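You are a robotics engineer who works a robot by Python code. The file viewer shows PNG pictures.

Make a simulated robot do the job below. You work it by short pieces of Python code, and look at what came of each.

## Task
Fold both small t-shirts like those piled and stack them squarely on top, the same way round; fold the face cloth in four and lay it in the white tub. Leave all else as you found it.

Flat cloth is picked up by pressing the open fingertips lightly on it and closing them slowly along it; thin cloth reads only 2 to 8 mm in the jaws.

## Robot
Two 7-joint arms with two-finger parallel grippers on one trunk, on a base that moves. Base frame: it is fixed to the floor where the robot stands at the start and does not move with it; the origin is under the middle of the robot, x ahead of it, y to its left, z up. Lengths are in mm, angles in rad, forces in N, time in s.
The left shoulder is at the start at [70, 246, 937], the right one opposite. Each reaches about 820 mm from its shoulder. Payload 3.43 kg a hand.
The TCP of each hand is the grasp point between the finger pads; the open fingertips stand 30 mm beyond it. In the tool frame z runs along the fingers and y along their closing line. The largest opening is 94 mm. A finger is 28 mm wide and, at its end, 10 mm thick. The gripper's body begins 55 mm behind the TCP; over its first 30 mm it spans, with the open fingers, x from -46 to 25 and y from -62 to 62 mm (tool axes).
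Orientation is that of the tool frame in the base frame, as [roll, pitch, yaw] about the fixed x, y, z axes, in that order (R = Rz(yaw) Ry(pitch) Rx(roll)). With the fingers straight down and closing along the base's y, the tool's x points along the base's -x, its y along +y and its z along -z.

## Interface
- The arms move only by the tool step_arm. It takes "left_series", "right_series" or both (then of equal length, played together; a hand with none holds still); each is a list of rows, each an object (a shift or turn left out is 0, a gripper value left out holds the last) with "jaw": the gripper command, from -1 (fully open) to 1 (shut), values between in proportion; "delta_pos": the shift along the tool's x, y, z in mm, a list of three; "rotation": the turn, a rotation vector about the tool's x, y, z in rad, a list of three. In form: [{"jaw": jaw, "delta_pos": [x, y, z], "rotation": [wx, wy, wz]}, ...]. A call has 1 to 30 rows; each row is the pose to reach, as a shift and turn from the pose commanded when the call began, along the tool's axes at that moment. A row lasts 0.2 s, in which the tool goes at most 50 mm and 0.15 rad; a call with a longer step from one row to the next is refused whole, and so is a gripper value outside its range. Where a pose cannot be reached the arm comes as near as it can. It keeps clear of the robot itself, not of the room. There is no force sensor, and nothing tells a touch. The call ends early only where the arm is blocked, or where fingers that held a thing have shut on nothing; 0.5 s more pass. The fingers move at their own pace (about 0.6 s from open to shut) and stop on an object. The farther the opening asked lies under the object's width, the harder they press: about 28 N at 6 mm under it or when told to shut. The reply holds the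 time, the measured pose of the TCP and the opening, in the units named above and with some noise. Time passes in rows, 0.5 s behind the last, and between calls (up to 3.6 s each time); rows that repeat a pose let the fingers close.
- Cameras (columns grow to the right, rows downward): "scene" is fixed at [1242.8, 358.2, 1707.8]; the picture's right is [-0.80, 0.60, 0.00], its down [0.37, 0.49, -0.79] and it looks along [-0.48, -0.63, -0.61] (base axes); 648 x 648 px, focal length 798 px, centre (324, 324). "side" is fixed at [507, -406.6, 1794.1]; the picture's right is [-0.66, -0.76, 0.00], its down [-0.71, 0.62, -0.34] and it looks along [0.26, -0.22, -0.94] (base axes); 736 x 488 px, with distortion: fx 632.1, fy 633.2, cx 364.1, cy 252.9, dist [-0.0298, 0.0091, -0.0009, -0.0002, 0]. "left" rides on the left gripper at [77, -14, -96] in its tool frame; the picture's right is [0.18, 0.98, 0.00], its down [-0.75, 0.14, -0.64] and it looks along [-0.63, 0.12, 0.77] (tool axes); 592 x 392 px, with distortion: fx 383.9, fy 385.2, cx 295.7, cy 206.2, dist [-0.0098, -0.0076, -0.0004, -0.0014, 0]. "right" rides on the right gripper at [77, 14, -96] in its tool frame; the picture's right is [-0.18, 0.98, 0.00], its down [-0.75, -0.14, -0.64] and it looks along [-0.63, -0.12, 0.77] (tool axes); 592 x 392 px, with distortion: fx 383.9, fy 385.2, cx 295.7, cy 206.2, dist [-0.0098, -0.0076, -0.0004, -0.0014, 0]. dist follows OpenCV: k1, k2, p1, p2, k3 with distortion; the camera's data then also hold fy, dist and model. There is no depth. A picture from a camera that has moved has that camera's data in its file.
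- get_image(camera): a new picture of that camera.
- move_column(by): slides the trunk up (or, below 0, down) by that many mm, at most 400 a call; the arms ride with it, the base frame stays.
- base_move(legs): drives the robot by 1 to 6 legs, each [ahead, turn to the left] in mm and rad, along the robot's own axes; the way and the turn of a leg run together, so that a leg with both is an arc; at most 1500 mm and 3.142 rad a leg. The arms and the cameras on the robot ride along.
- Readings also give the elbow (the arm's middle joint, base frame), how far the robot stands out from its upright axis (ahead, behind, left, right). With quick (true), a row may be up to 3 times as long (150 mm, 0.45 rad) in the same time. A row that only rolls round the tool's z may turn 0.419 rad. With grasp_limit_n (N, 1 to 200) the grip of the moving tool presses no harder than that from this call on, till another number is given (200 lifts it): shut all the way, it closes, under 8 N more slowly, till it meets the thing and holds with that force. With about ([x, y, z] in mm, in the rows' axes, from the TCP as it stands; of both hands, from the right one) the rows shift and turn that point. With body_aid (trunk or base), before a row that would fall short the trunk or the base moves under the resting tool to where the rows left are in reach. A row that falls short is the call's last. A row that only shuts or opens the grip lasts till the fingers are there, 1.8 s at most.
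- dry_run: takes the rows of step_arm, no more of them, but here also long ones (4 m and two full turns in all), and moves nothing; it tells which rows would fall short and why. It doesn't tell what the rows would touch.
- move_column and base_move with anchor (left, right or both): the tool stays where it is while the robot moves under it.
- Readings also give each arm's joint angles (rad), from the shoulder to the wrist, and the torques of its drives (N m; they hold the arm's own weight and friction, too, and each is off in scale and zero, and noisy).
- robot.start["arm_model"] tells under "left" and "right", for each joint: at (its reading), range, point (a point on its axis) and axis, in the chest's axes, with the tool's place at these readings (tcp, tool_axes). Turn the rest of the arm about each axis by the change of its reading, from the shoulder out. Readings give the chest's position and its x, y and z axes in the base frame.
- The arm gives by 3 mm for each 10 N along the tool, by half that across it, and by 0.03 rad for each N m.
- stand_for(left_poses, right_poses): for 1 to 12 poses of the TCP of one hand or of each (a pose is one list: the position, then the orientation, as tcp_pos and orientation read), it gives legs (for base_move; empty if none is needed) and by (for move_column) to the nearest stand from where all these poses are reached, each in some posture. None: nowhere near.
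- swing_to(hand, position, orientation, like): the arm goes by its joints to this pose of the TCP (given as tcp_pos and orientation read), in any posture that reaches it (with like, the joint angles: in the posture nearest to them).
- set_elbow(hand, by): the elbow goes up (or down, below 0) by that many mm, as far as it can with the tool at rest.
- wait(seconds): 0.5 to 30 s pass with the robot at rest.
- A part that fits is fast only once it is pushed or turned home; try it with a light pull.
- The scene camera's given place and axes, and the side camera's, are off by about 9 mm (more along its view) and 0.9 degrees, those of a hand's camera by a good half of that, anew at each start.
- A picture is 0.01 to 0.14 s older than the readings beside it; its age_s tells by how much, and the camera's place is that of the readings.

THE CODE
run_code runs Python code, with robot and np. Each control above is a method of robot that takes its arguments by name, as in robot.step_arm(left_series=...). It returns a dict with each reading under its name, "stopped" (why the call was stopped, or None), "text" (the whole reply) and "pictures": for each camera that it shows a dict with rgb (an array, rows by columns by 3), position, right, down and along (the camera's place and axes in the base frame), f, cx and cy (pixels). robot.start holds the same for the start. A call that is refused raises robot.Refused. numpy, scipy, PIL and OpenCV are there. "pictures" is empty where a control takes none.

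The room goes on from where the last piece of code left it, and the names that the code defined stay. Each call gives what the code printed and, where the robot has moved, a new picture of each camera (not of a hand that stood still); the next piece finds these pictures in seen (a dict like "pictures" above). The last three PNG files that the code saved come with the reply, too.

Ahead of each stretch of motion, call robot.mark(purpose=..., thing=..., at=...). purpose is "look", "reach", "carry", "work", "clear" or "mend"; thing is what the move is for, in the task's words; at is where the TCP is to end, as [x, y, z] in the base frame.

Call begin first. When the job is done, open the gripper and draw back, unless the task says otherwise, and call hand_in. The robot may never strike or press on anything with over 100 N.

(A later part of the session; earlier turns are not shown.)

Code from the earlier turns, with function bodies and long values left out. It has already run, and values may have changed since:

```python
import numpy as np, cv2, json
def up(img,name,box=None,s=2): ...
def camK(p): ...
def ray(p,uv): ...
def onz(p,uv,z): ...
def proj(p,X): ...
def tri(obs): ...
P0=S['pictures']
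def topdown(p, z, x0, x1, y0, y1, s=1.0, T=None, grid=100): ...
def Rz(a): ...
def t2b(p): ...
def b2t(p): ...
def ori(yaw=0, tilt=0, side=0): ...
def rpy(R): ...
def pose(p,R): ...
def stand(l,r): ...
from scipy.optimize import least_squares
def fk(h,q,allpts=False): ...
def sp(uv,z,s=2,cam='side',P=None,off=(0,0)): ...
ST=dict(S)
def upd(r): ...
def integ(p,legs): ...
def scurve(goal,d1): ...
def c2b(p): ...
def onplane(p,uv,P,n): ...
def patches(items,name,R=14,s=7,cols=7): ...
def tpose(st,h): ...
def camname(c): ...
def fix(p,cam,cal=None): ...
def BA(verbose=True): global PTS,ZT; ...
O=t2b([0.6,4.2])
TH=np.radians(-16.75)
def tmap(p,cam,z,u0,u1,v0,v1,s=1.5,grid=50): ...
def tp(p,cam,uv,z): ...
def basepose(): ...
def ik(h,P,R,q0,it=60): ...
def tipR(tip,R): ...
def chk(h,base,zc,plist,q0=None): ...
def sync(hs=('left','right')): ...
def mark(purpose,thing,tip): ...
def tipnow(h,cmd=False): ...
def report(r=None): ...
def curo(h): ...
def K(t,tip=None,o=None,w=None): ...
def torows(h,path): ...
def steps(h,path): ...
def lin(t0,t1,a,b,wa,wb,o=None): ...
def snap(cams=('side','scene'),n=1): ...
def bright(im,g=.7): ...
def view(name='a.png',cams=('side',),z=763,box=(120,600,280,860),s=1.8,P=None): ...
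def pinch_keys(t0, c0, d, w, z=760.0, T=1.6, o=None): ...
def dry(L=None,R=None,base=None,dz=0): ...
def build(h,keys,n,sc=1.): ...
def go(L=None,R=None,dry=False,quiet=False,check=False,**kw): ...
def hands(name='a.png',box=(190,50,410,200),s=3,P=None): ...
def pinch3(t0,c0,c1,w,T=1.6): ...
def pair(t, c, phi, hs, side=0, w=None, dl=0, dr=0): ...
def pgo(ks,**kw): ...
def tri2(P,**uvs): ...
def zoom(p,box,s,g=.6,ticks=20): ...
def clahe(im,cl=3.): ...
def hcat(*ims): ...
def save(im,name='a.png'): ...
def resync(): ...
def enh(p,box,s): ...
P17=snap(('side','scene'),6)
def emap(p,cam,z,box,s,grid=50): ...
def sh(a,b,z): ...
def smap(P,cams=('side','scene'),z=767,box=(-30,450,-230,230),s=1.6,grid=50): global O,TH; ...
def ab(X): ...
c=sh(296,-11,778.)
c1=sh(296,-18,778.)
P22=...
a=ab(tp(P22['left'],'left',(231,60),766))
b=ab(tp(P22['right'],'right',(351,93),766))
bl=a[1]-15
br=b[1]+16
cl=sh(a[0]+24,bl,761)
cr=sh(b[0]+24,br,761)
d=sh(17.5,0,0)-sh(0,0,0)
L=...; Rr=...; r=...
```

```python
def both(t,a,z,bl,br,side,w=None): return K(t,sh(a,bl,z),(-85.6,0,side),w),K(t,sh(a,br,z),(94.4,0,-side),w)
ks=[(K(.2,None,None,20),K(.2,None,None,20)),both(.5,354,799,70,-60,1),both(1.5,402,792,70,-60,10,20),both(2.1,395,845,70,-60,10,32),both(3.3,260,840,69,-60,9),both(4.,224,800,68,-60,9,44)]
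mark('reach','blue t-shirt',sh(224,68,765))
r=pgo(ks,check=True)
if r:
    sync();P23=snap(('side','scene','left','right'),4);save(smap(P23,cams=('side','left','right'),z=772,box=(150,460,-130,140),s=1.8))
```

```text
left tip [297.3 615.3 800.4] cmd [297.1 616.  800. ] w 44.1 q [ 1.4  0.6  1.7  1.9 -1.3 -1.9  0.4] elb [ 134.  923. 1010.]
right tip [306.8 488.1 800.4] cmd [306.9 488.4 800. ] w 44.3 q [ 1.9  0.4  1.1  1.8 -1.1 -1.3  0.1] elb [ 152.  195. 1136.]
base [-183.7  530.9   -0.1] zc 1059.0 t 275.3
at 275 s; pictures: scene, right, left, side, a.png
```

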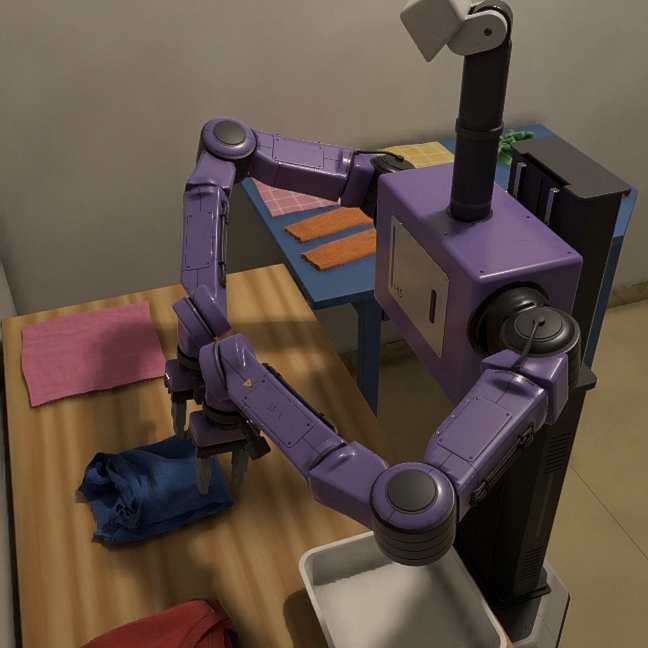

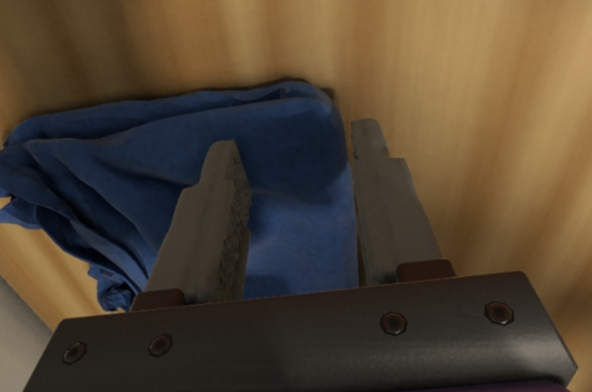

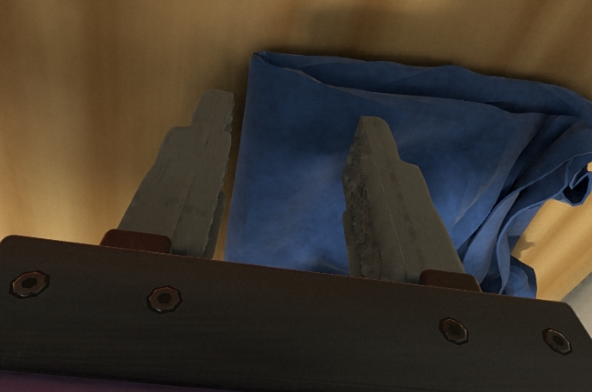

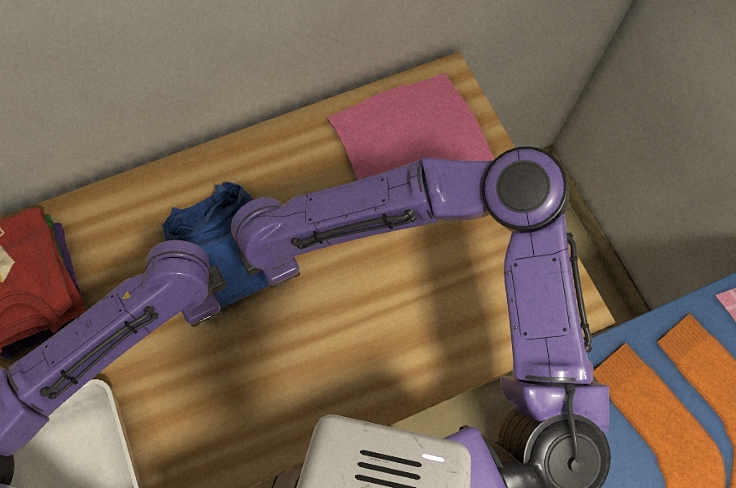

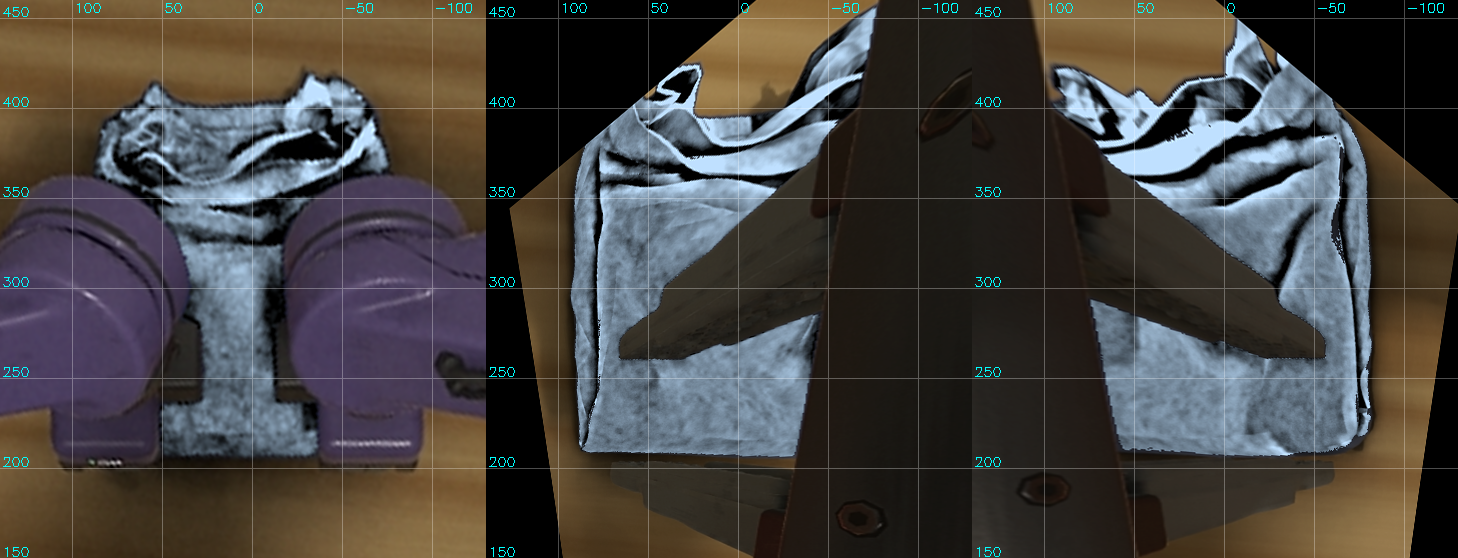

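```python
cl=sh(224,69,763);cr=sh(225,-61,763);d=sh(17,0,3)-sh(0,0,0)
L=[K(.5,cl+[0,0,12],(-85.6,0,9),44),K(1.,cl)]+pinch3(1.,cl,cl+d,44)
Rr=[K(.5,cr+[0,0,12],(94.4,0,-9),44),K(1.,cr)]+pinch3(1.,cr,cr+d,44)
r=go(L,Rr,check=True)
print(sh(241,4,766))
# plan the way to the pile
b=basepose()
for legs in([[160.,.5]],[[0,.35],[165.,.15]],[[0,.25],[170.,.27]]):
    print(legs,integ(b,legs)*[1,1,57.3])
```

```text
left tip [312.  618.1 768.9] cmd [314.  618.3 766. ] w 7.2 q [ 1.3  0.6  1.7  1.8 -1.4 -1.9  0.3] elb [132. 917. 990.]
right tip [323.9 490.2 769. ] cmd [325.  488.7 766. ] w 8.5 q [ 1.8  0.4  1.1  1.7 -1.2 -1.3  0. ] elb [ 160.  205. 1113.]
base [-185.3  531.1   -0.1] zc 1058.6 t 278.6
[319.  553.5 766. ]
[[160.0, 0.5]] [-31.8 569.9  28.5]
[[0, 0.35], [165.0, 0.15]] [-35.  598.7  28.5]
[[0, 0.25], [170.0, 0.27]] [-28.1 594.4  29.7]
at 279 s; pictures: scene, right, left, side
```

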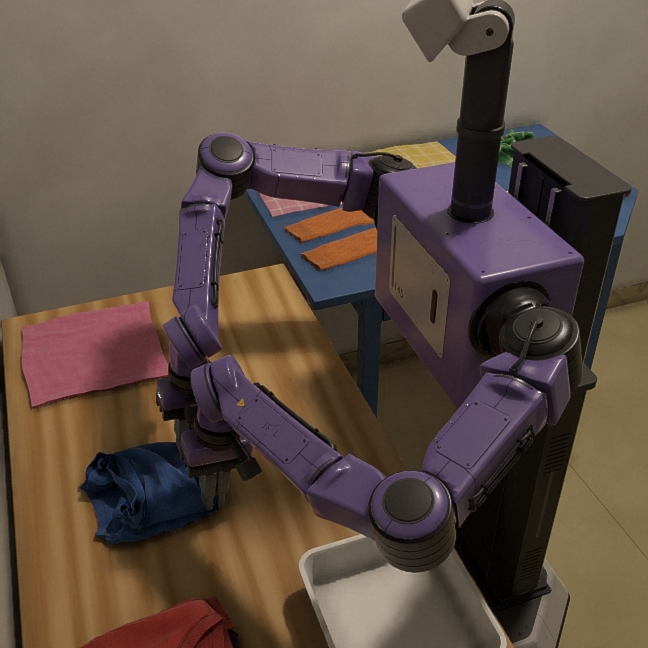

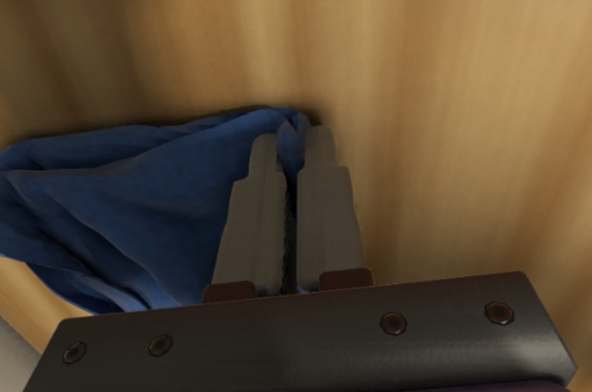

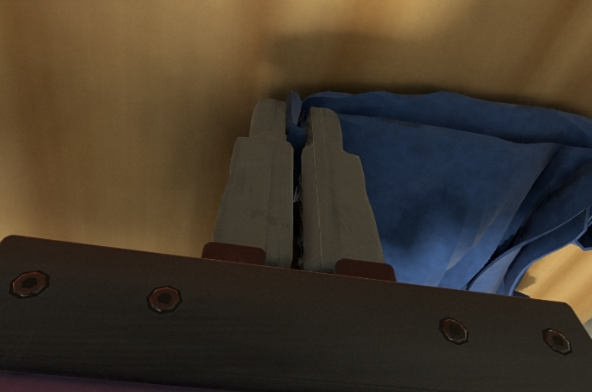

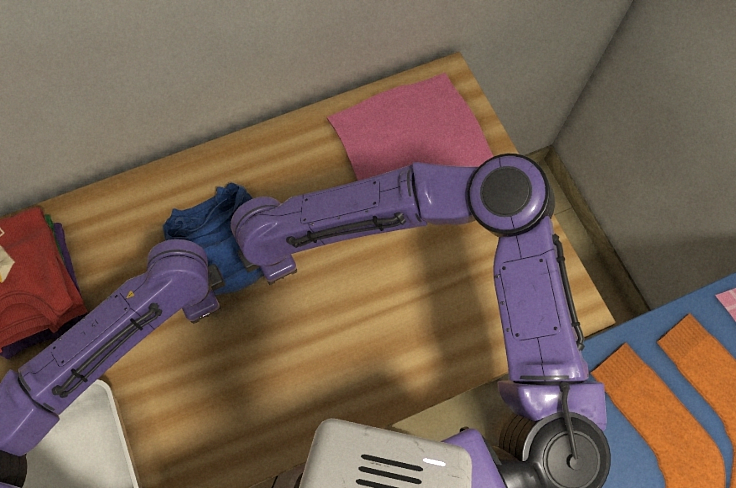

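```python
hs=65.
mark('carry','blue t-shirt',[295,900,1060])
ks=[pair(.6,[330,554,800],-85.6,hs,6),pair(1.4,[368,558,885],-86,hs,2),pair(2.2,[372,575,975],-92,hs,0),pair(3.,[320,612,1040],-105,hs),pair(3.8,[255,652,1062],-118,hs)]
r=pgo(ks,check=True)
if r and min(ST['left_gripper_width'],ST['right_gripper_width'])>4:
    b=basepose();legs=[[55.,.3],[112.,float(np.radians(28.5)-b[2]-.3)]];print(integ(b,legs)*[1,1,57.3])
    r=upd(robot.base_move(legs=legs));print(r['stopped']);resync();report();print(curo('left'),curo('right'))
    P24=snap(('left','right','side'));save(bright(np.hstack([tmap(P24[c],c,812,250,620,760,1060,1.6) for c in('left','right')])))
```

```text
left tip [ 285.7  709.8 1061.8] cmd [ 285.5  709.4 1062. ] w 6.7 q [ 2.   0.8  1.7  1.7 -0.2 -2.5 -0.1] elb [  95.  955. 1157.]
right tip [ 224.5  594.3 1062.1] cmd [ 224.5  594.6 1062. ] w 7.8 q [ 2.4  0.1  1.2  1.4 -0.1 -1.8  0.7] elb [  79.  291. 1277.]
base [-183.5  531.    -0.1] zc 1058.7 t 283.2
[-26.2 582.4  28.5]
None
left tip [ 301.   964.2 1062.1] cmd [ 301.   964.2 1062.1] w 6.7 q [ 2.   0.8  1.7  1.7 -0.2 -2.5 -0.1] elb [  15. 1090. 1157.]
right tip [ 303.1  834.1 1062.4] cmd [ 303.1  834.1 1062.4] w 7.8 q [ 2.4  0.1  1.2  1.4 -0.1 -1.8  0.7] elb [ 320.  499. 1276.]
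base [-25.5 582.6  28.5] zc 1058.7 t 286.3
[-89.2   0.1   0.2] [90.5  0.2 -0. ]
at 288 s; pictures: scene, right, left, side, a.png
```

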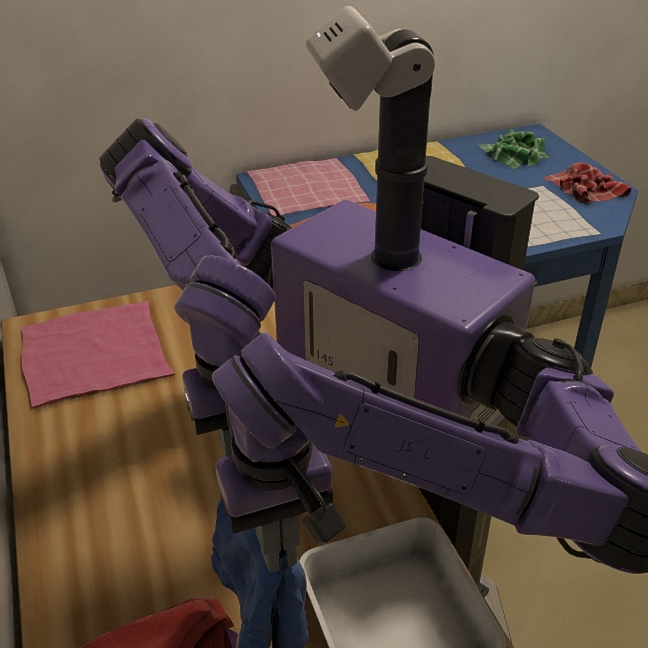

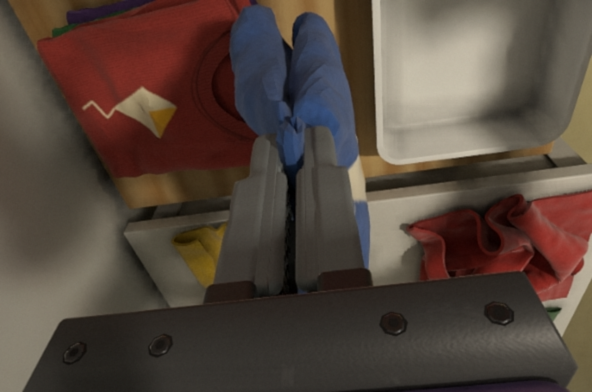

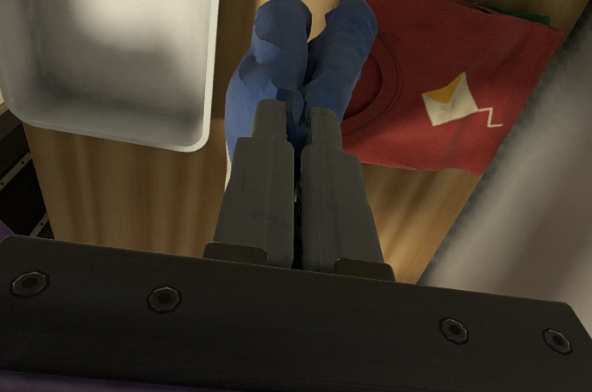

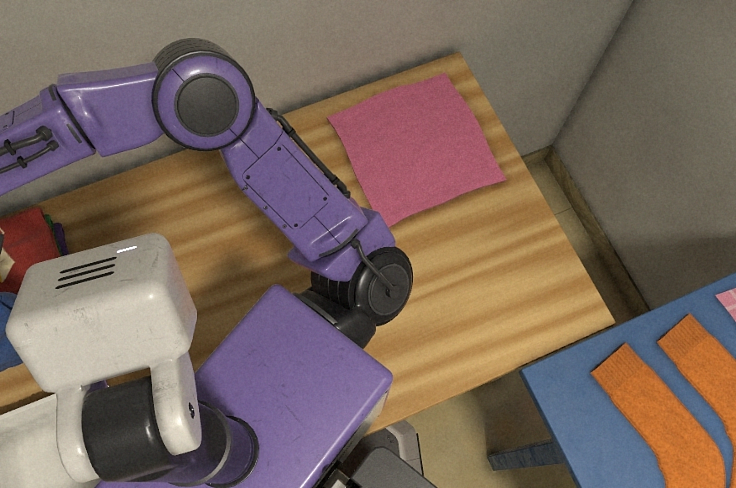

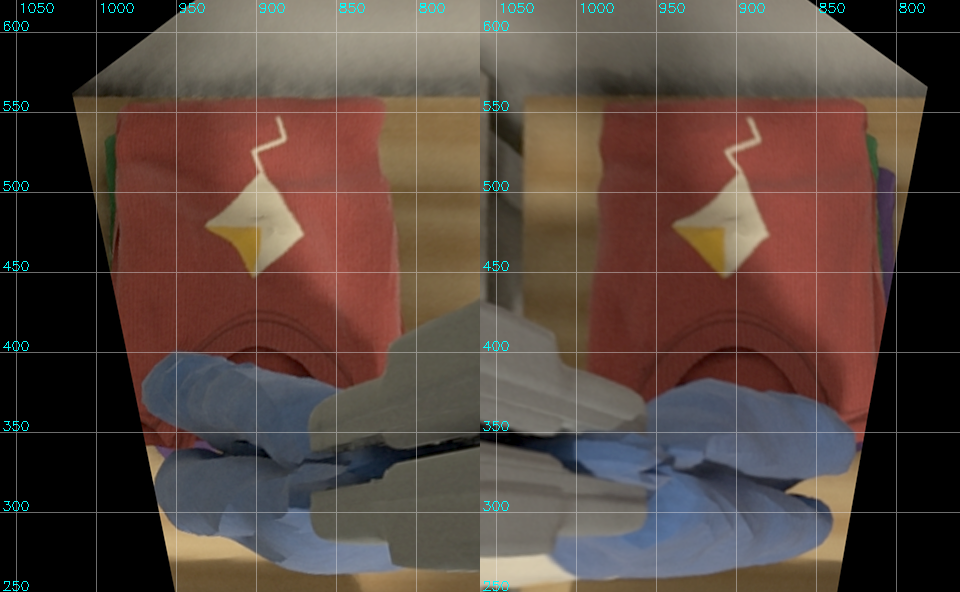

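```python
ks=[pair(.7,[304,901,1010],-89.5,hs,0),pair(1.3,[322,901,978],-89.5,hs,0),pair(2.,[372,901,936],-89.5,hs,0),pair(2.8,[436,902,888],-89.5,hs,0),pair(3.6,[488,902,851],-89.5,hs,2),pair(4.2,[508,902,837],-89.5,hs,4)]
mark('carry','blue t-shirt',[508,902,837])
r=pgo(ks,check=True)
if r:
    P25=snap(('left','right','side'));save(bright(np.hstack([tmap(P25[c],c,822,250,620,760,1060,1.6) for c in('left','right','side')])))
```

```text
left tip [507.2 967.3 836.2] cmd [507.4 967.  837. ] w 6.8 q [ 1.4  0.2  1.8  0.9 -1.2 -2.  -0.8] elb [ 159.  995. 1030.]
right tip [508.9 836.8 836.5] cmd [508.6 837.  837. ] w 7.9 q [ 1.9  0.1  1.   1.2 -0.6 -1.5  0.2] elb [ 400.  528. 1148.]
base [-25.  583.1  28.5] zc 1058.4 t 293.6
at 295 s; pictures: scene, right, left, side, a.png
```

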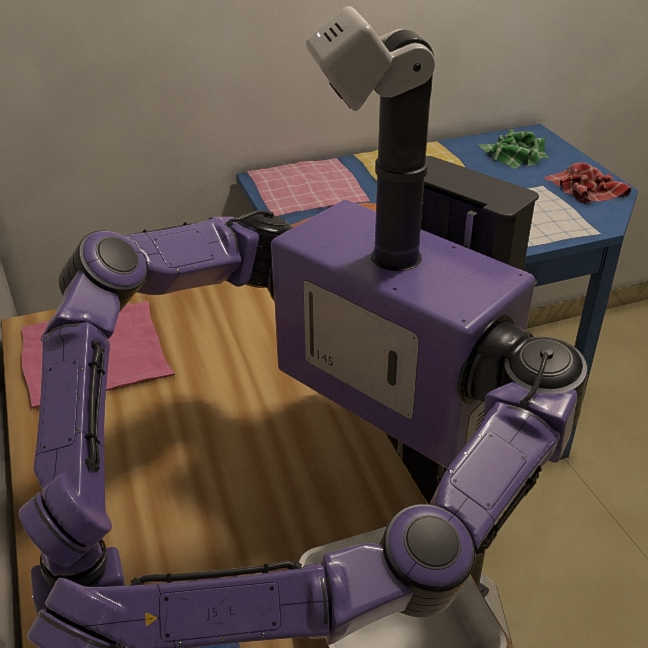

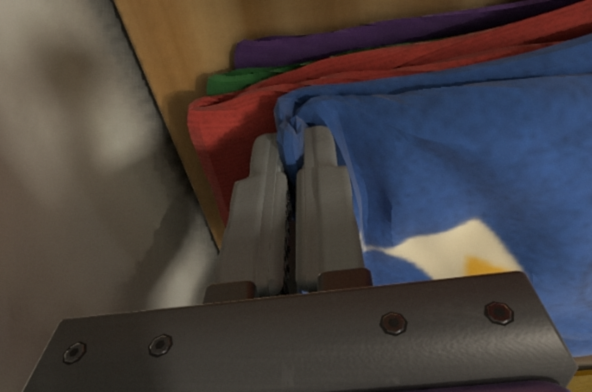

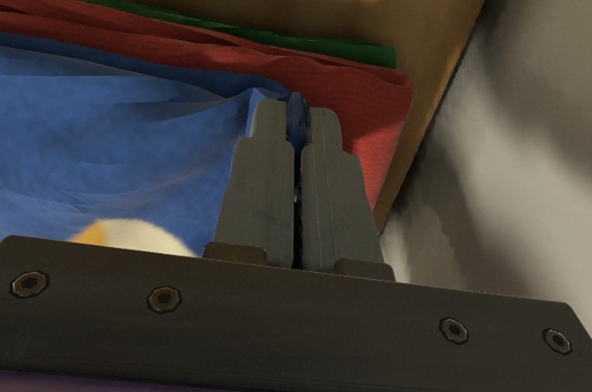

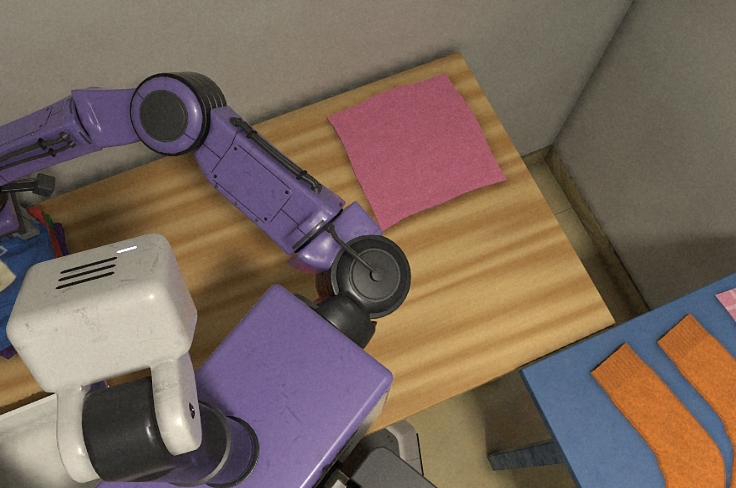

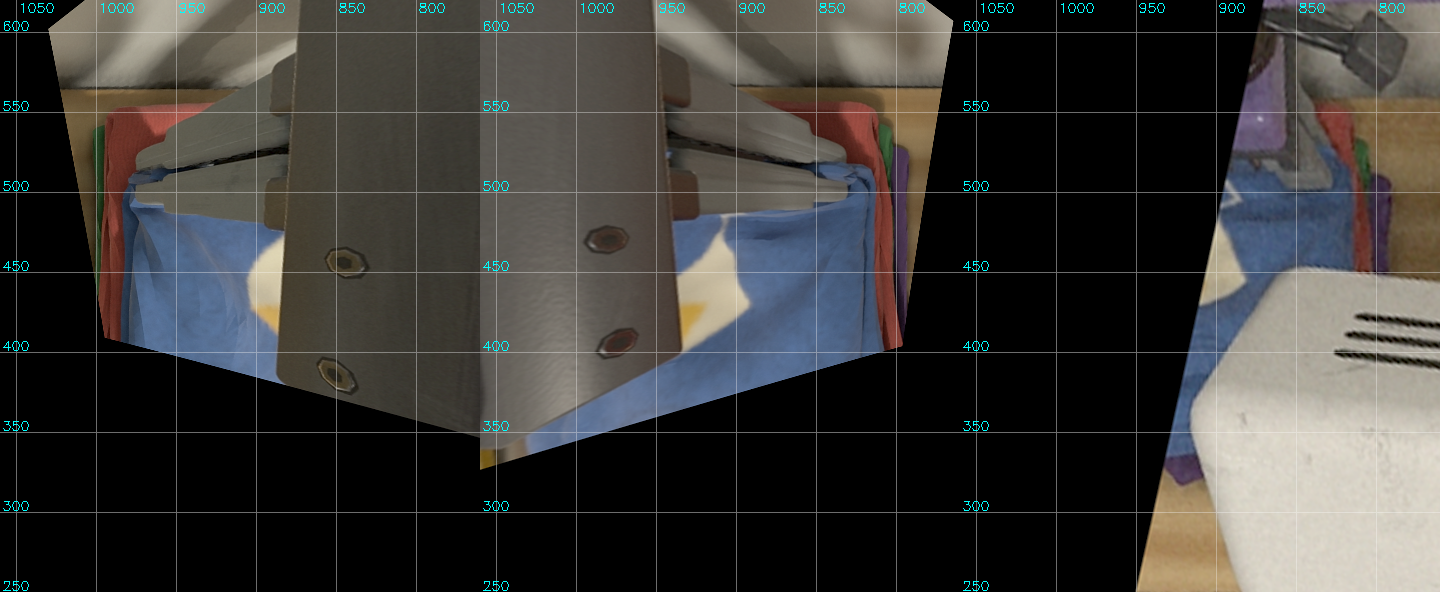

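```python
ks=[pair(.4,[510,902,836],-89.5,hs,5,22),pair(1.4,[548,902,832],-89.5,hs,16,22),pair(2.0,[545,902,878],-89.5,hs+4,16,40),pair(3.4,[400,895,1020],-89.5,hs+29,5,80)]
mark('clear','blue t-shirt',[400,990,1020])
r=pgo(ks,check=True)
if r:
    P26=snap(('left','right','side'),3);save(bright(np.hstack([tmap(P26[c],c,830,250,620,760,1060,2) for c in('left','right')])))
```

```text
left tip [ 399.6  990.2 1019.2] cmd [ 399.2  989.  1020. ] w 80.1 q [ 1.8  0.6  1.8  1.4 -0.6 -2.4 -0.3] elb [  78. 1070. 1115.]
right tip [ 401.1  802.  1019.5] cmd [ 400.8  801.  1020. ] w 79.5 q [ 2.4  0.2  1.1  1.5 -0.3 -1.7  0.5] elb [ 351.  468. 1262.]
base [-24.7 583.4  28.5] zc 1058.7 t 299.7
at 300 s; pictures: scene, right, left, side, a.png
```

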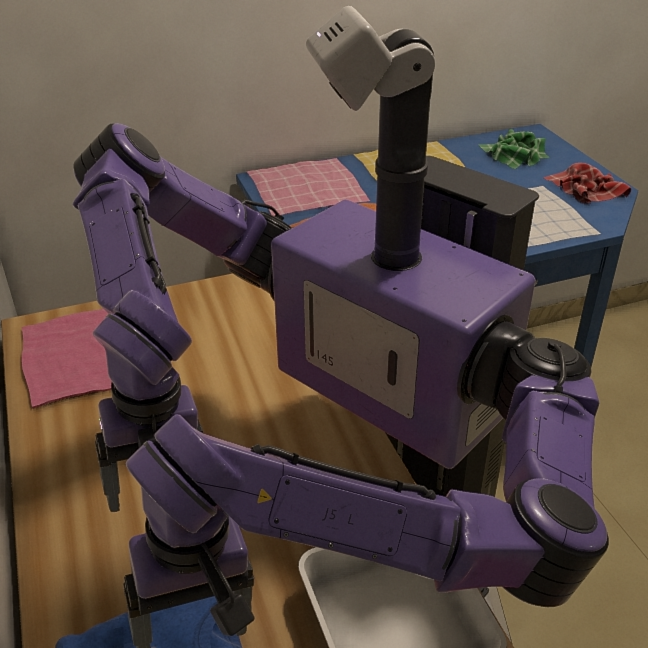

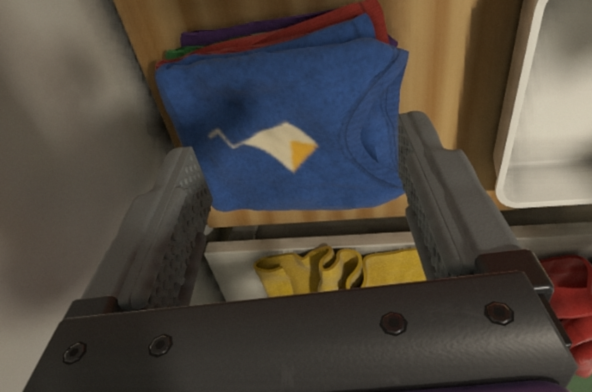

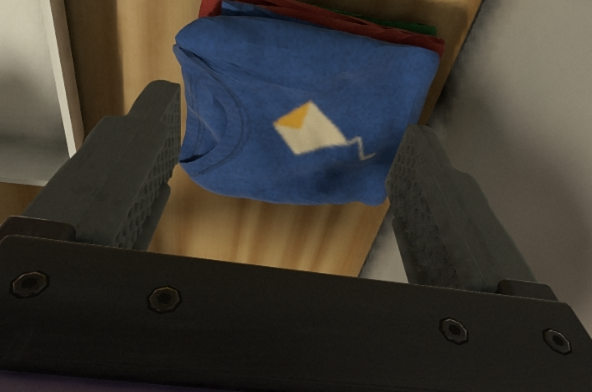

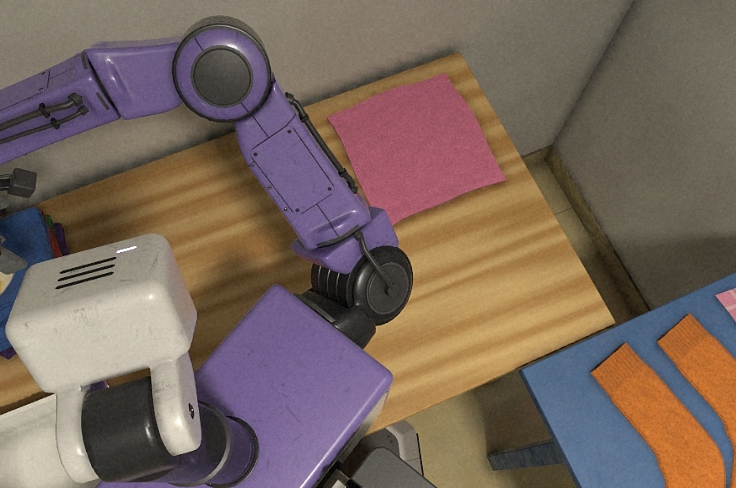

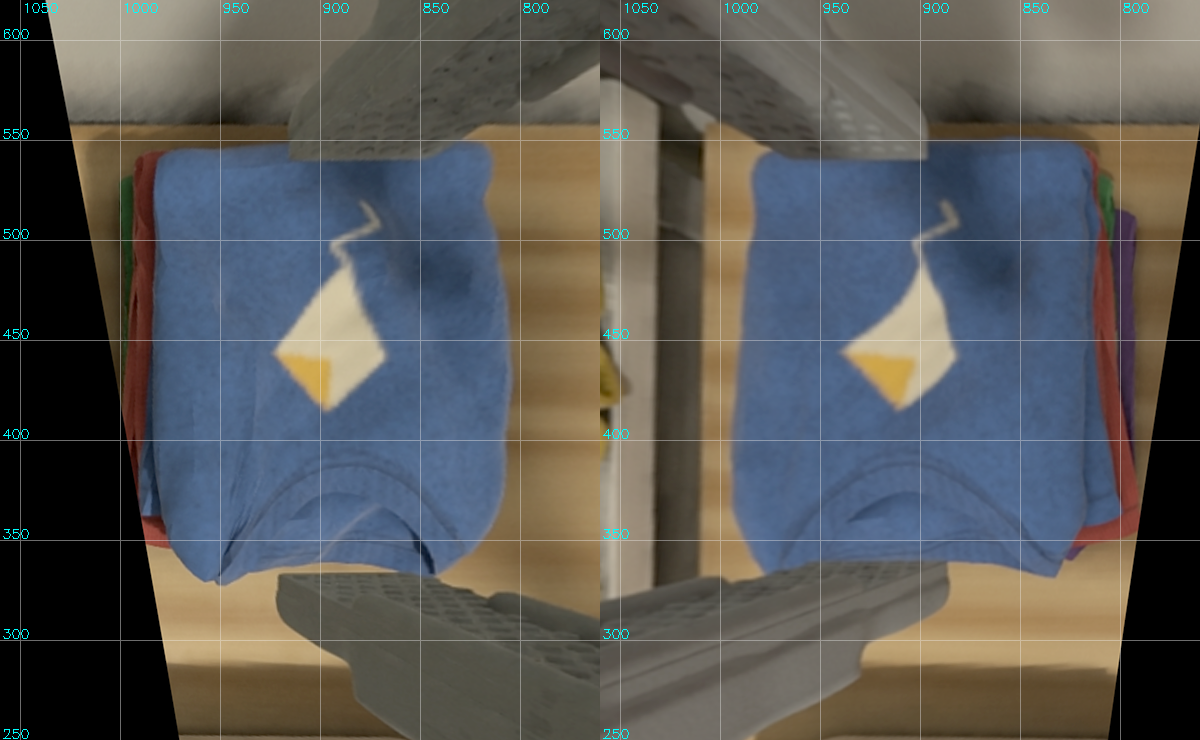

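```python
print('blue leg foot',tp(P0['side'],'side',(490,470),0),tp(P0['side'],'side',(489,455),0))
print('wood leg',tp(P0['right'],'right',(150,15),0),tp(P0['right'],'right',(157,22),0))
for uv in((472,295),(536,285)): print('handle',b2t(onplane(fix(P0['scene'],'scene'),uv,t2b([0,205,0]),Rz(TH)@np.array([0,1.,0]))))
# base outline seen at t=172 (base at -244.7,531.3)
for z in(200,240,280): print(z,[tp(P17['side'],'side',uv,z)-[-244.7,531.3,0] for uv in((290,487),(296,478),(385,450),(452,487))])
FP=np.array([[275,130],[185,195],[-185,195],[-275,130],[-275,-130],[-185,-195],[185,-195],[275,-130]],float)
COL=np.array([[-45,95],[-235,95],[-235,-95],[-45,-95]],float)
def clear(legs,p=None):
    p=basepose() if p is None else p;out=[1e9]*4
    for d,t in legs:
        for s in np.linspace(0,1,25):
            q=integ(p,[[d*s,t*s]]);R2=Rz(q[2])[:2,:2];F=(FP@R2.T+q[:2]).astype(np.float32);C=COL@R2.T+q[:2]
            for i,pt in enumerate(([-45,165],[57,56])): out[i]=min(out[i],-cv2.pointPolygonTest(F,tuple(map(float,pt)),True)-30)
            out[2]=min(out[2],-C[:,0].max());out[3]=min(out[3],C[:,1].min()-225)
        p=integ(p,[[d,t]])
    return np.round(out),p*[1,1,57.3]
goal=np.array([-45,462,np.radians(-14)])
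for d1 in(-200,-250,-300,-350):
    p=basepose()
    s=least_squares(lambda z:(integ(p,[[d1,z[0]],[0,z[3]],[z[1],z[2]]])-goal)*[1,1,500]+0*z[3],[-.6,250,.3,-.3],x_scale=[1,500,1,1])
    for t1 in(-.3,-.6,-.9):
        s=least_squares(lambda z:(integ(p,[[d1,t1],[0,z[0]],[z[1],z[2]]])-goal)*[1,1,500],[-.3,250,.3],x_scale=[1,500,1]);z=s.x
        legs=[[d1,t1],[0,z[0]],[z[1],z[2]]];print(np.round(legs,2).tolist(),clear(legs))
save(bright(hcat(zoom(P26['right'],(190,215,450,305),3),zoom(P24['right'],(400,180,592,310),3)),.9))
```

```text
blue leg foot [-171.3  157.7    0. ] [-135.6  142.6    0. ]
wood leg [51.4 47.6  0. ] [67.1 64.2  0. ]
handle [-364.6  205.   716.3]
handle [-528.   205.   703.7]
200 [array([239.8, 117.1, 200. ]), array([253. ,  96.7, 200. ]), array([ 227.8, -123.7,  200. ]), array([  87.6, -235.4,  200. ])]
240 [array([238.4, 113.3, 240. ]), array([251.3,  93.4, 240. ]), array([ 226.7, -121.5,  240. ]), array([  90. , -230.4,  240. ])]
280 [array([237. , 109.4, 280. ]), array([249.5,  90. , 280. ]), array([ 225.6, -119.2,  280. ]), array([  92.4, -225.3,  280. ])]
[[-200.0, -0.3], [0.0, -0.57], [175.58, 0.13]] (array([ 54., 144.,  19., 147.]), array([-45., 462., -14.]))
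[[-200.0, -0.6], [0.0, -0.55], [193.01, 0.4]] (array([ 42., 142.,  19., 156.]), array([-45., 462., -14.]))
[[-200.0, -0.9], [0.0, -0.51], [209.91, 0.66]] (array([ 35., 140.,  19., 156.]), array([-45., 462., -14.]))
[[-250.0, -0.3], [0.0, -0.29], [217.22, -0.15]] (array([ 63., 145.,  19., 133.]), array([-45., 462., -14.]))
[[-250.0, -0.6], [0.0, -0.29], [233.2, 0.15]] (array([ 55., 145.,  19., 156.]), array([-45., 462., -14.]))
[[-250.0, -0.9], [0.0, -0.28], [248.89, 0.43]] (array([ 45., 143.,  19., 156.]), array([-45., 462., -14.]))
[[-300.0, -0.3], [0.0, -0.1], [262.73, -0.34]] (array([ 63., 145.,  19., 117.]), array([-45., 462., -14.]))
[[-300.0, -0.6], [0.0, -0.12], [276.88, -0.03]] (array([ 63., 145.,  19., 156.]), array([-45., 462., -14.]))
[[-300.0, -0.9], [0.0, -0.11], [290.99, 0.27]] (array([ 52., 144.,  19., 156.]), array([-45., 462., -14.]))
[[-350.0, -0.3], [0.0, 0.03], [310.45, -0.47]] (array([ 63., 145.,  19.,  94.]), array([-45., 462., -14.]))
[[-350.0, -0.6], [0.0, 0.01], [322.64, -0.15]] (array([ 63., 145.,  19., 153.]), array([-45., 462., -14.]))
[[-350.0, -0.9], [0.0, 0.01], [335.0, 0.15]] (array([ 57., 145.,  19., 156.]), array([-45., 462., -14.]))
at 300 s; pictures: a.png
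```

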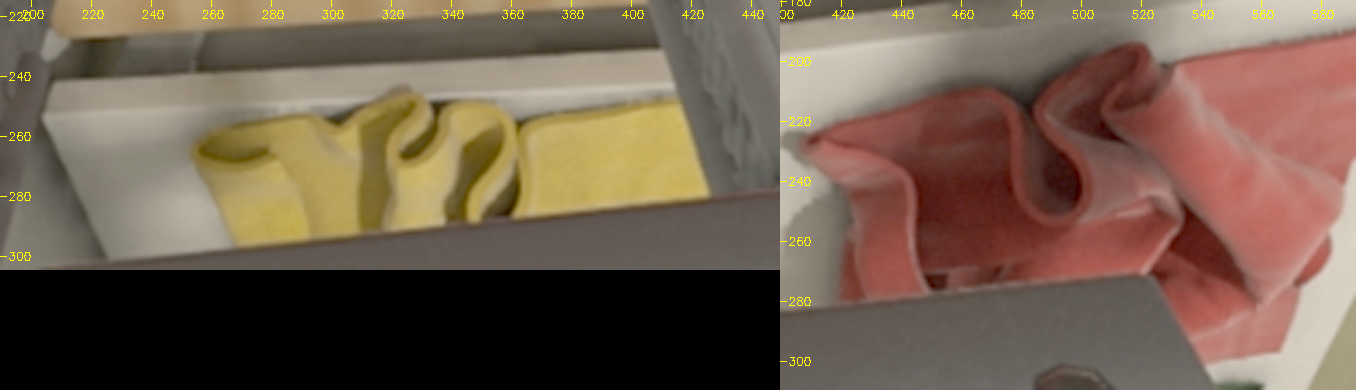

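```python
goal=np.array([-45,452,np.radians(-13)]);p=basepose()
s=least_squares(lambda z:(integ(p,[[z[0],z[1]],[z[2],0.]])-goal)*[1,1,500],[-330,-.7,300],x_scale=[500,1,500]);z=s.x
legs=[[float(z[0]),float(z[1])],[float(z[2]),0.]];print(legs,clear(legs))
mark('reach','face cloth',[530,280,761])
r=upd(robot.base_move(legs=legs[:1]));print(r['stopped']);resync();report()
b=basepose();off=np.array([np.cos(b[2]),np.sin(b[2]),0])*legs[1][0];print('end',b[:2]+off[:2])
L=[K(3.,np.array([490,280,860.])-off,(-90,5,0),40)]
Rr=[K(3.,np.array([490,68,860.])-off,(90,0,0),40)]
r=go(L,Rr,check=True)
```

```text
[[-382.6962731539993, -0.72406385117412], [359.8986481594935, 0.0]] (array([ 55., 138.,  19., 145.]), array([-45., 452., -13.]))
None
left tip [ 196.   560.4 1019.6] cmd [ 196.   560.4 1019.6] w 80.1 q [ 1.8  0.6  1.8  1.4 -0.6 -2.4 -0.3] elb [   6.  830. 1116.]
right tip [  74.8  417.  1019.9] cmd [  74.8  417.  1019.9] w 79.5 q [ 2.4  0.2  1.1  1.5 -0.3 -1.7  0.5] elb [-181.  196. 1262.]
base [-390.6  530.1  -12.3] zc 1058.8 t 302.5
end [-38.9 453.5]
left tip [138.9 356.3 859.9] cmd [138.4 356.6 860. ] w 40.0 q [ 1.6  0.1  1.6  1.1 -1.  -1.9  0.3] elb [  14.  687. 1064.]
right tip [138.8 144.8 859.1] cmd [138.4 144.6 860. ] w 39.4 q [ 1.9  0.7  1.1  1.3 -0.7 -1.7 -0.7] elb [-183.   66. 1128.]
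base [-390.   529.9  -12.3] zc 1057.2 t 306.5
at 307 s; pictures: scene, right, left, side
```

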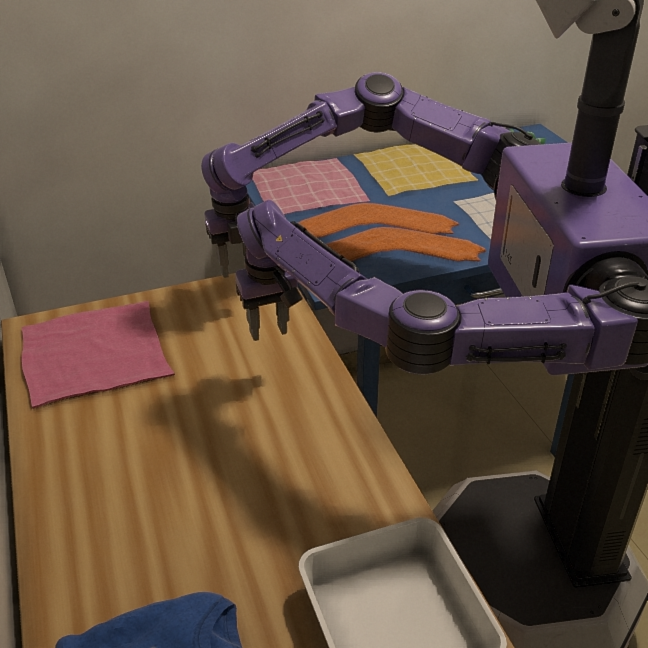

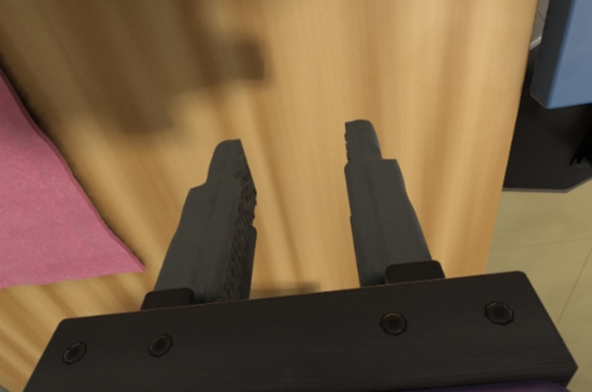

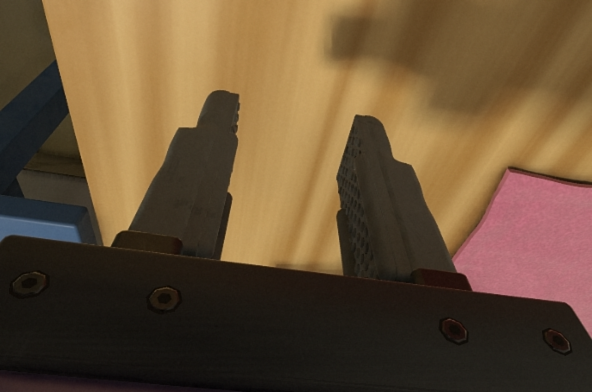

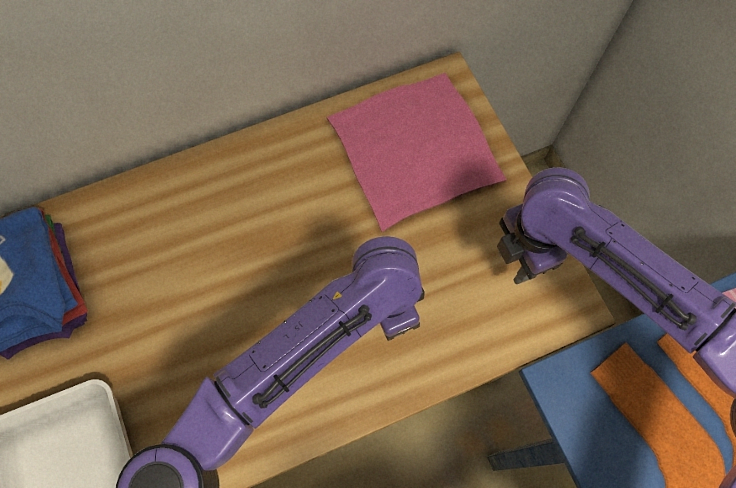

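```python
report()
P=snap(['scene','side'],1)
print(P.keys())
```

```text
left tip [138.9 356.3 859.9] cmd [138.4 356.6 860. ] w 40.0 q [ 1.6  0.1  1.6  1.1 -1.  -1.9  0.3] elb [  14.  687. 1064.]
right tip [138.8 144.8 859.1] cmd [138.4 144.6 860. ] w 39.4 q [ 1.9  0.7  1.1  1.3 -0.7 -1.7 -0.7] elb [-183.   66. 1128.]
base [-390.   529.9  -12.3] zc 1057.2 t 306.5
dict_keys(['scene', 'side'])
at 307 s; pictures: none, as the robot has not moved
```

```python
P=snap(['scene','side'],3)
save(P['scene']['rgb'],'a.png');save(P['side']['rgb'],'b.png')
m=tmap(P['side'],'side',762,-100,650,-50,1100,1.0,50)
save(m,'c.png')
print(clear([[357,0.]]))
print(ST.keys())
```

```text
(array([ 58., 143.,  65., 146.]), array([-41.2, 453.8, -12.3]))
dict_keys(['stopped', 'text', 'clock', 'left_tcp_pos', 'left_orientation', 'left_gripper_width', 'left_joint angles', 'left_joint torques', 'left_elbow', 'right_tcp_pos', 'right_orientation', 'right_gripper_width', 'right_joint angles', 'right_joint torques', 'right_elbow', 'trunk travel left (down, up)', 'robot x, y, heading', 'stands out', 'chest position', 'chest axes', 'pictures', 'arm_model', "left joints allow a turn about the tool's z of", "right joints allow a turn about the tool's z of", 'taken'])
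at 307 s; pictures: a.png, b.png, c.png
```

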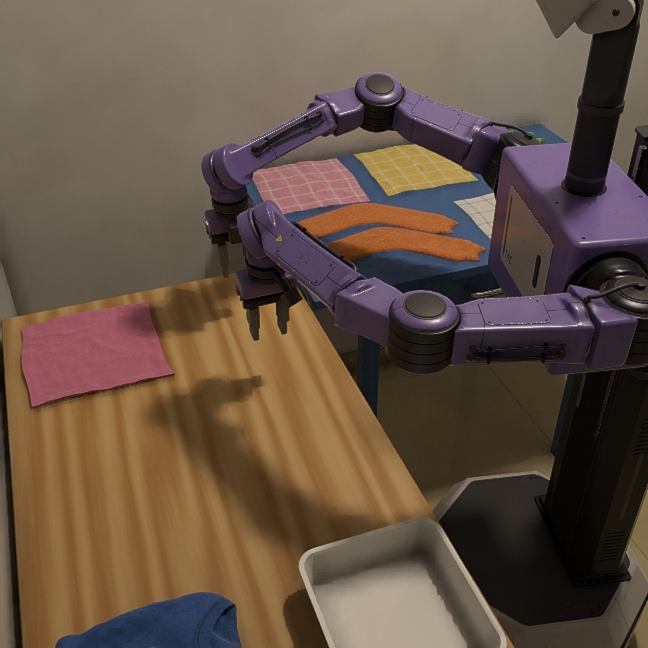

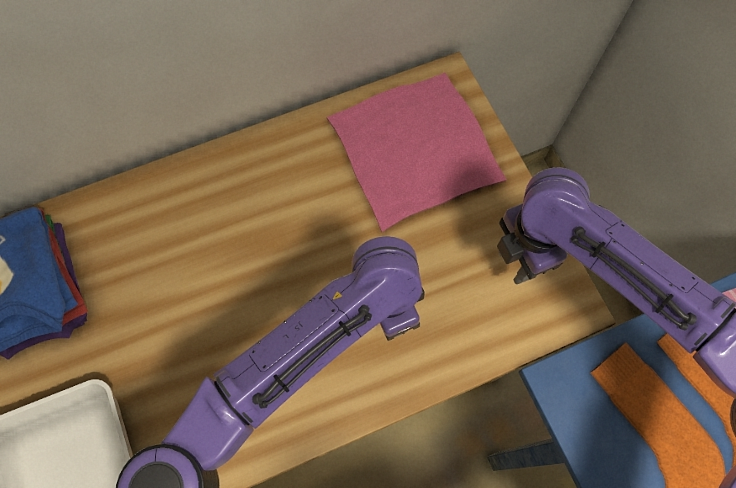

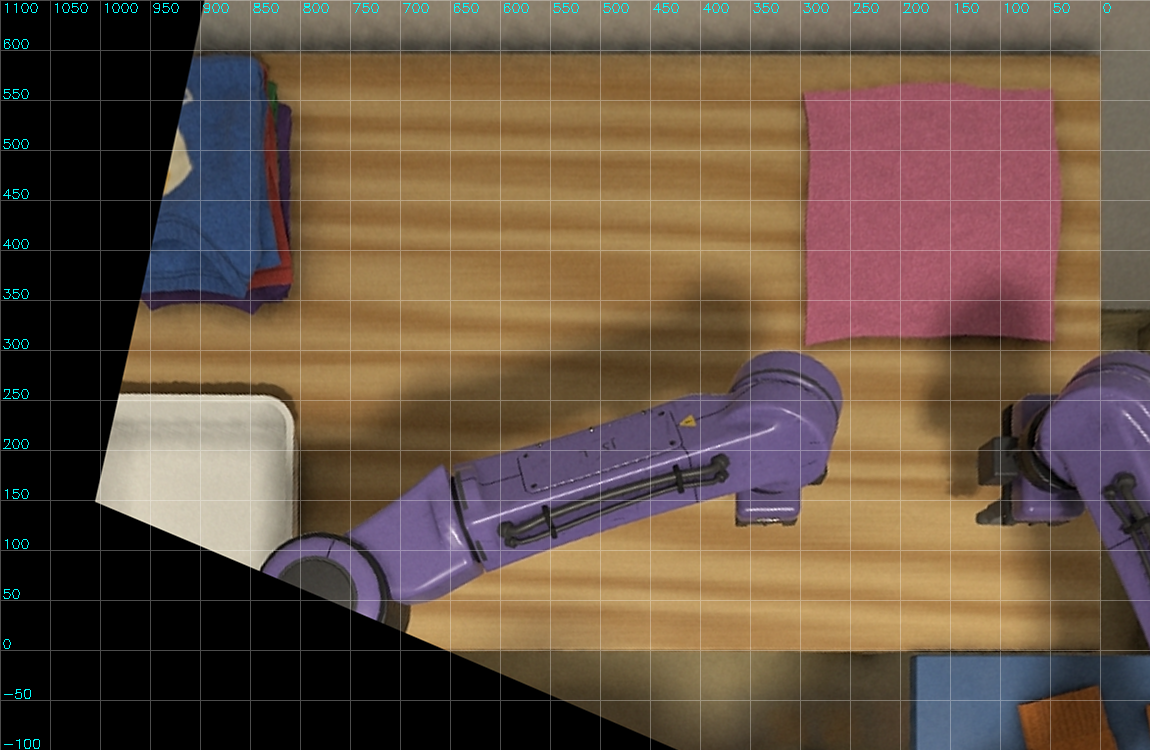

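```python
B=(-41,454,-12.3)
dry(L=[((531,280,761),(-90,0,0)),((440,280,860),(-90,0,0)),((347,280,768),(-90,0,25))],R=[((534,63,761),(90,0,0)),((440,63,860),(90,0,0)),((347,63,768),(90,0,-25))],base=B)
dry(L=[((531,280,761),(-90,0,0)),((440,280,860),(-90,0,0)),((347,280,768),(-90,0,-25))],R=[((534,63,761),(90,0,0)),((440,63,860),(90,0,0)),((347,63,768),(90,0,25))],base=B)
print(b2t(O if False else t2b([0,0,0])))
for o in[(-90,0,25),(90,0,-25),(-90,5,0),(90,5,0)]:
    print(o, np.round(Rz(-TH)@ori(*o)[:,2],2), np.round(Rz(-TH)@ori(*o)[:,0],2))
```

```text
every row is in reach
    every row is in reach
[0. 0. 0.]
(-90, 0, 25) [ 0.4  0.  -0.9] [-0.  1.  0.]
(90, 0, -25) [ 0.4 -0.  -0.9] [-0. -1.  0.]
(-90, 5, 0) [ 0.  -0.1 -1. ] [-0.   1.  -0.1]
(90, 5, 0) [ 0.   0.1 -1. ] [-0.  -1.  -0.1]
at 307 s; pictures: scene, side
```

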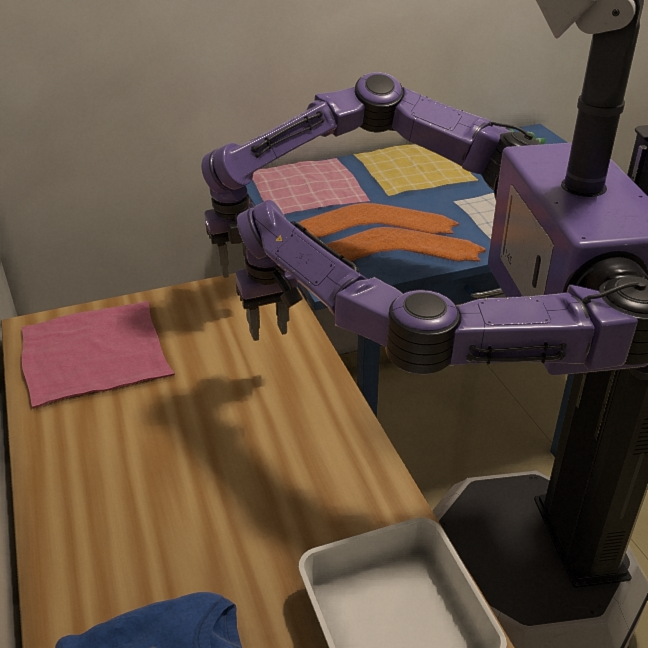

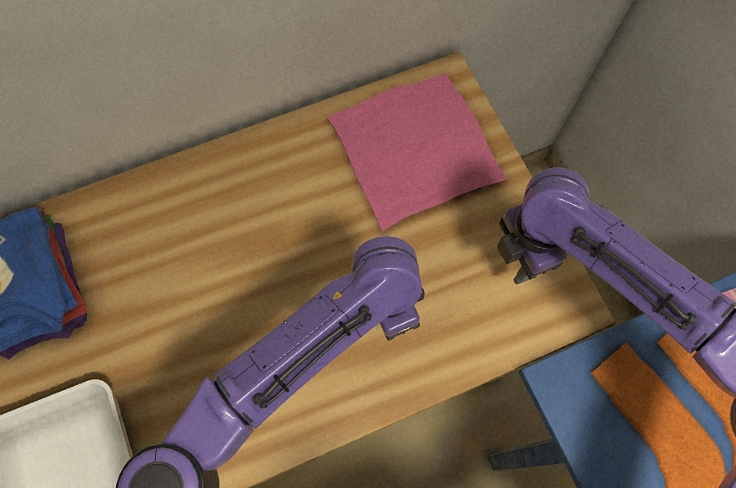

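```python
mark('reach','face cloth',(490,280,860))
r=upd(robot.base_move(legs=[[357,0.]]));print(r['stopped']);resync();report()
P=snap(['left','right','side','scene'],2)
save(np.hstack([bright(P['left']['rgb']),bright(P['right']['rgb'])]),'a.png')
```

```text
None
left tip [492.4 275.5 859.2] cmd [492.4 275.5 859.2] w 40.0 q [ 1.6  0.1  1.6  1.1 -1.  -1.9  0.3] elb [ 368.  607. 1064.]
right tip [490.8  63.4 859. ] cmd [490.8  63.4 859. ] w 39.4 q [ 1.9  0.7  1.1  1.3 -0.7 -1.7 -0.7] elb [ 168.  -12. 1129.]
base [-35.4 452.  -12.6] zc 1057.1 t 309.2
at 309 s; pictures: scene, right, left, side, a.png
```

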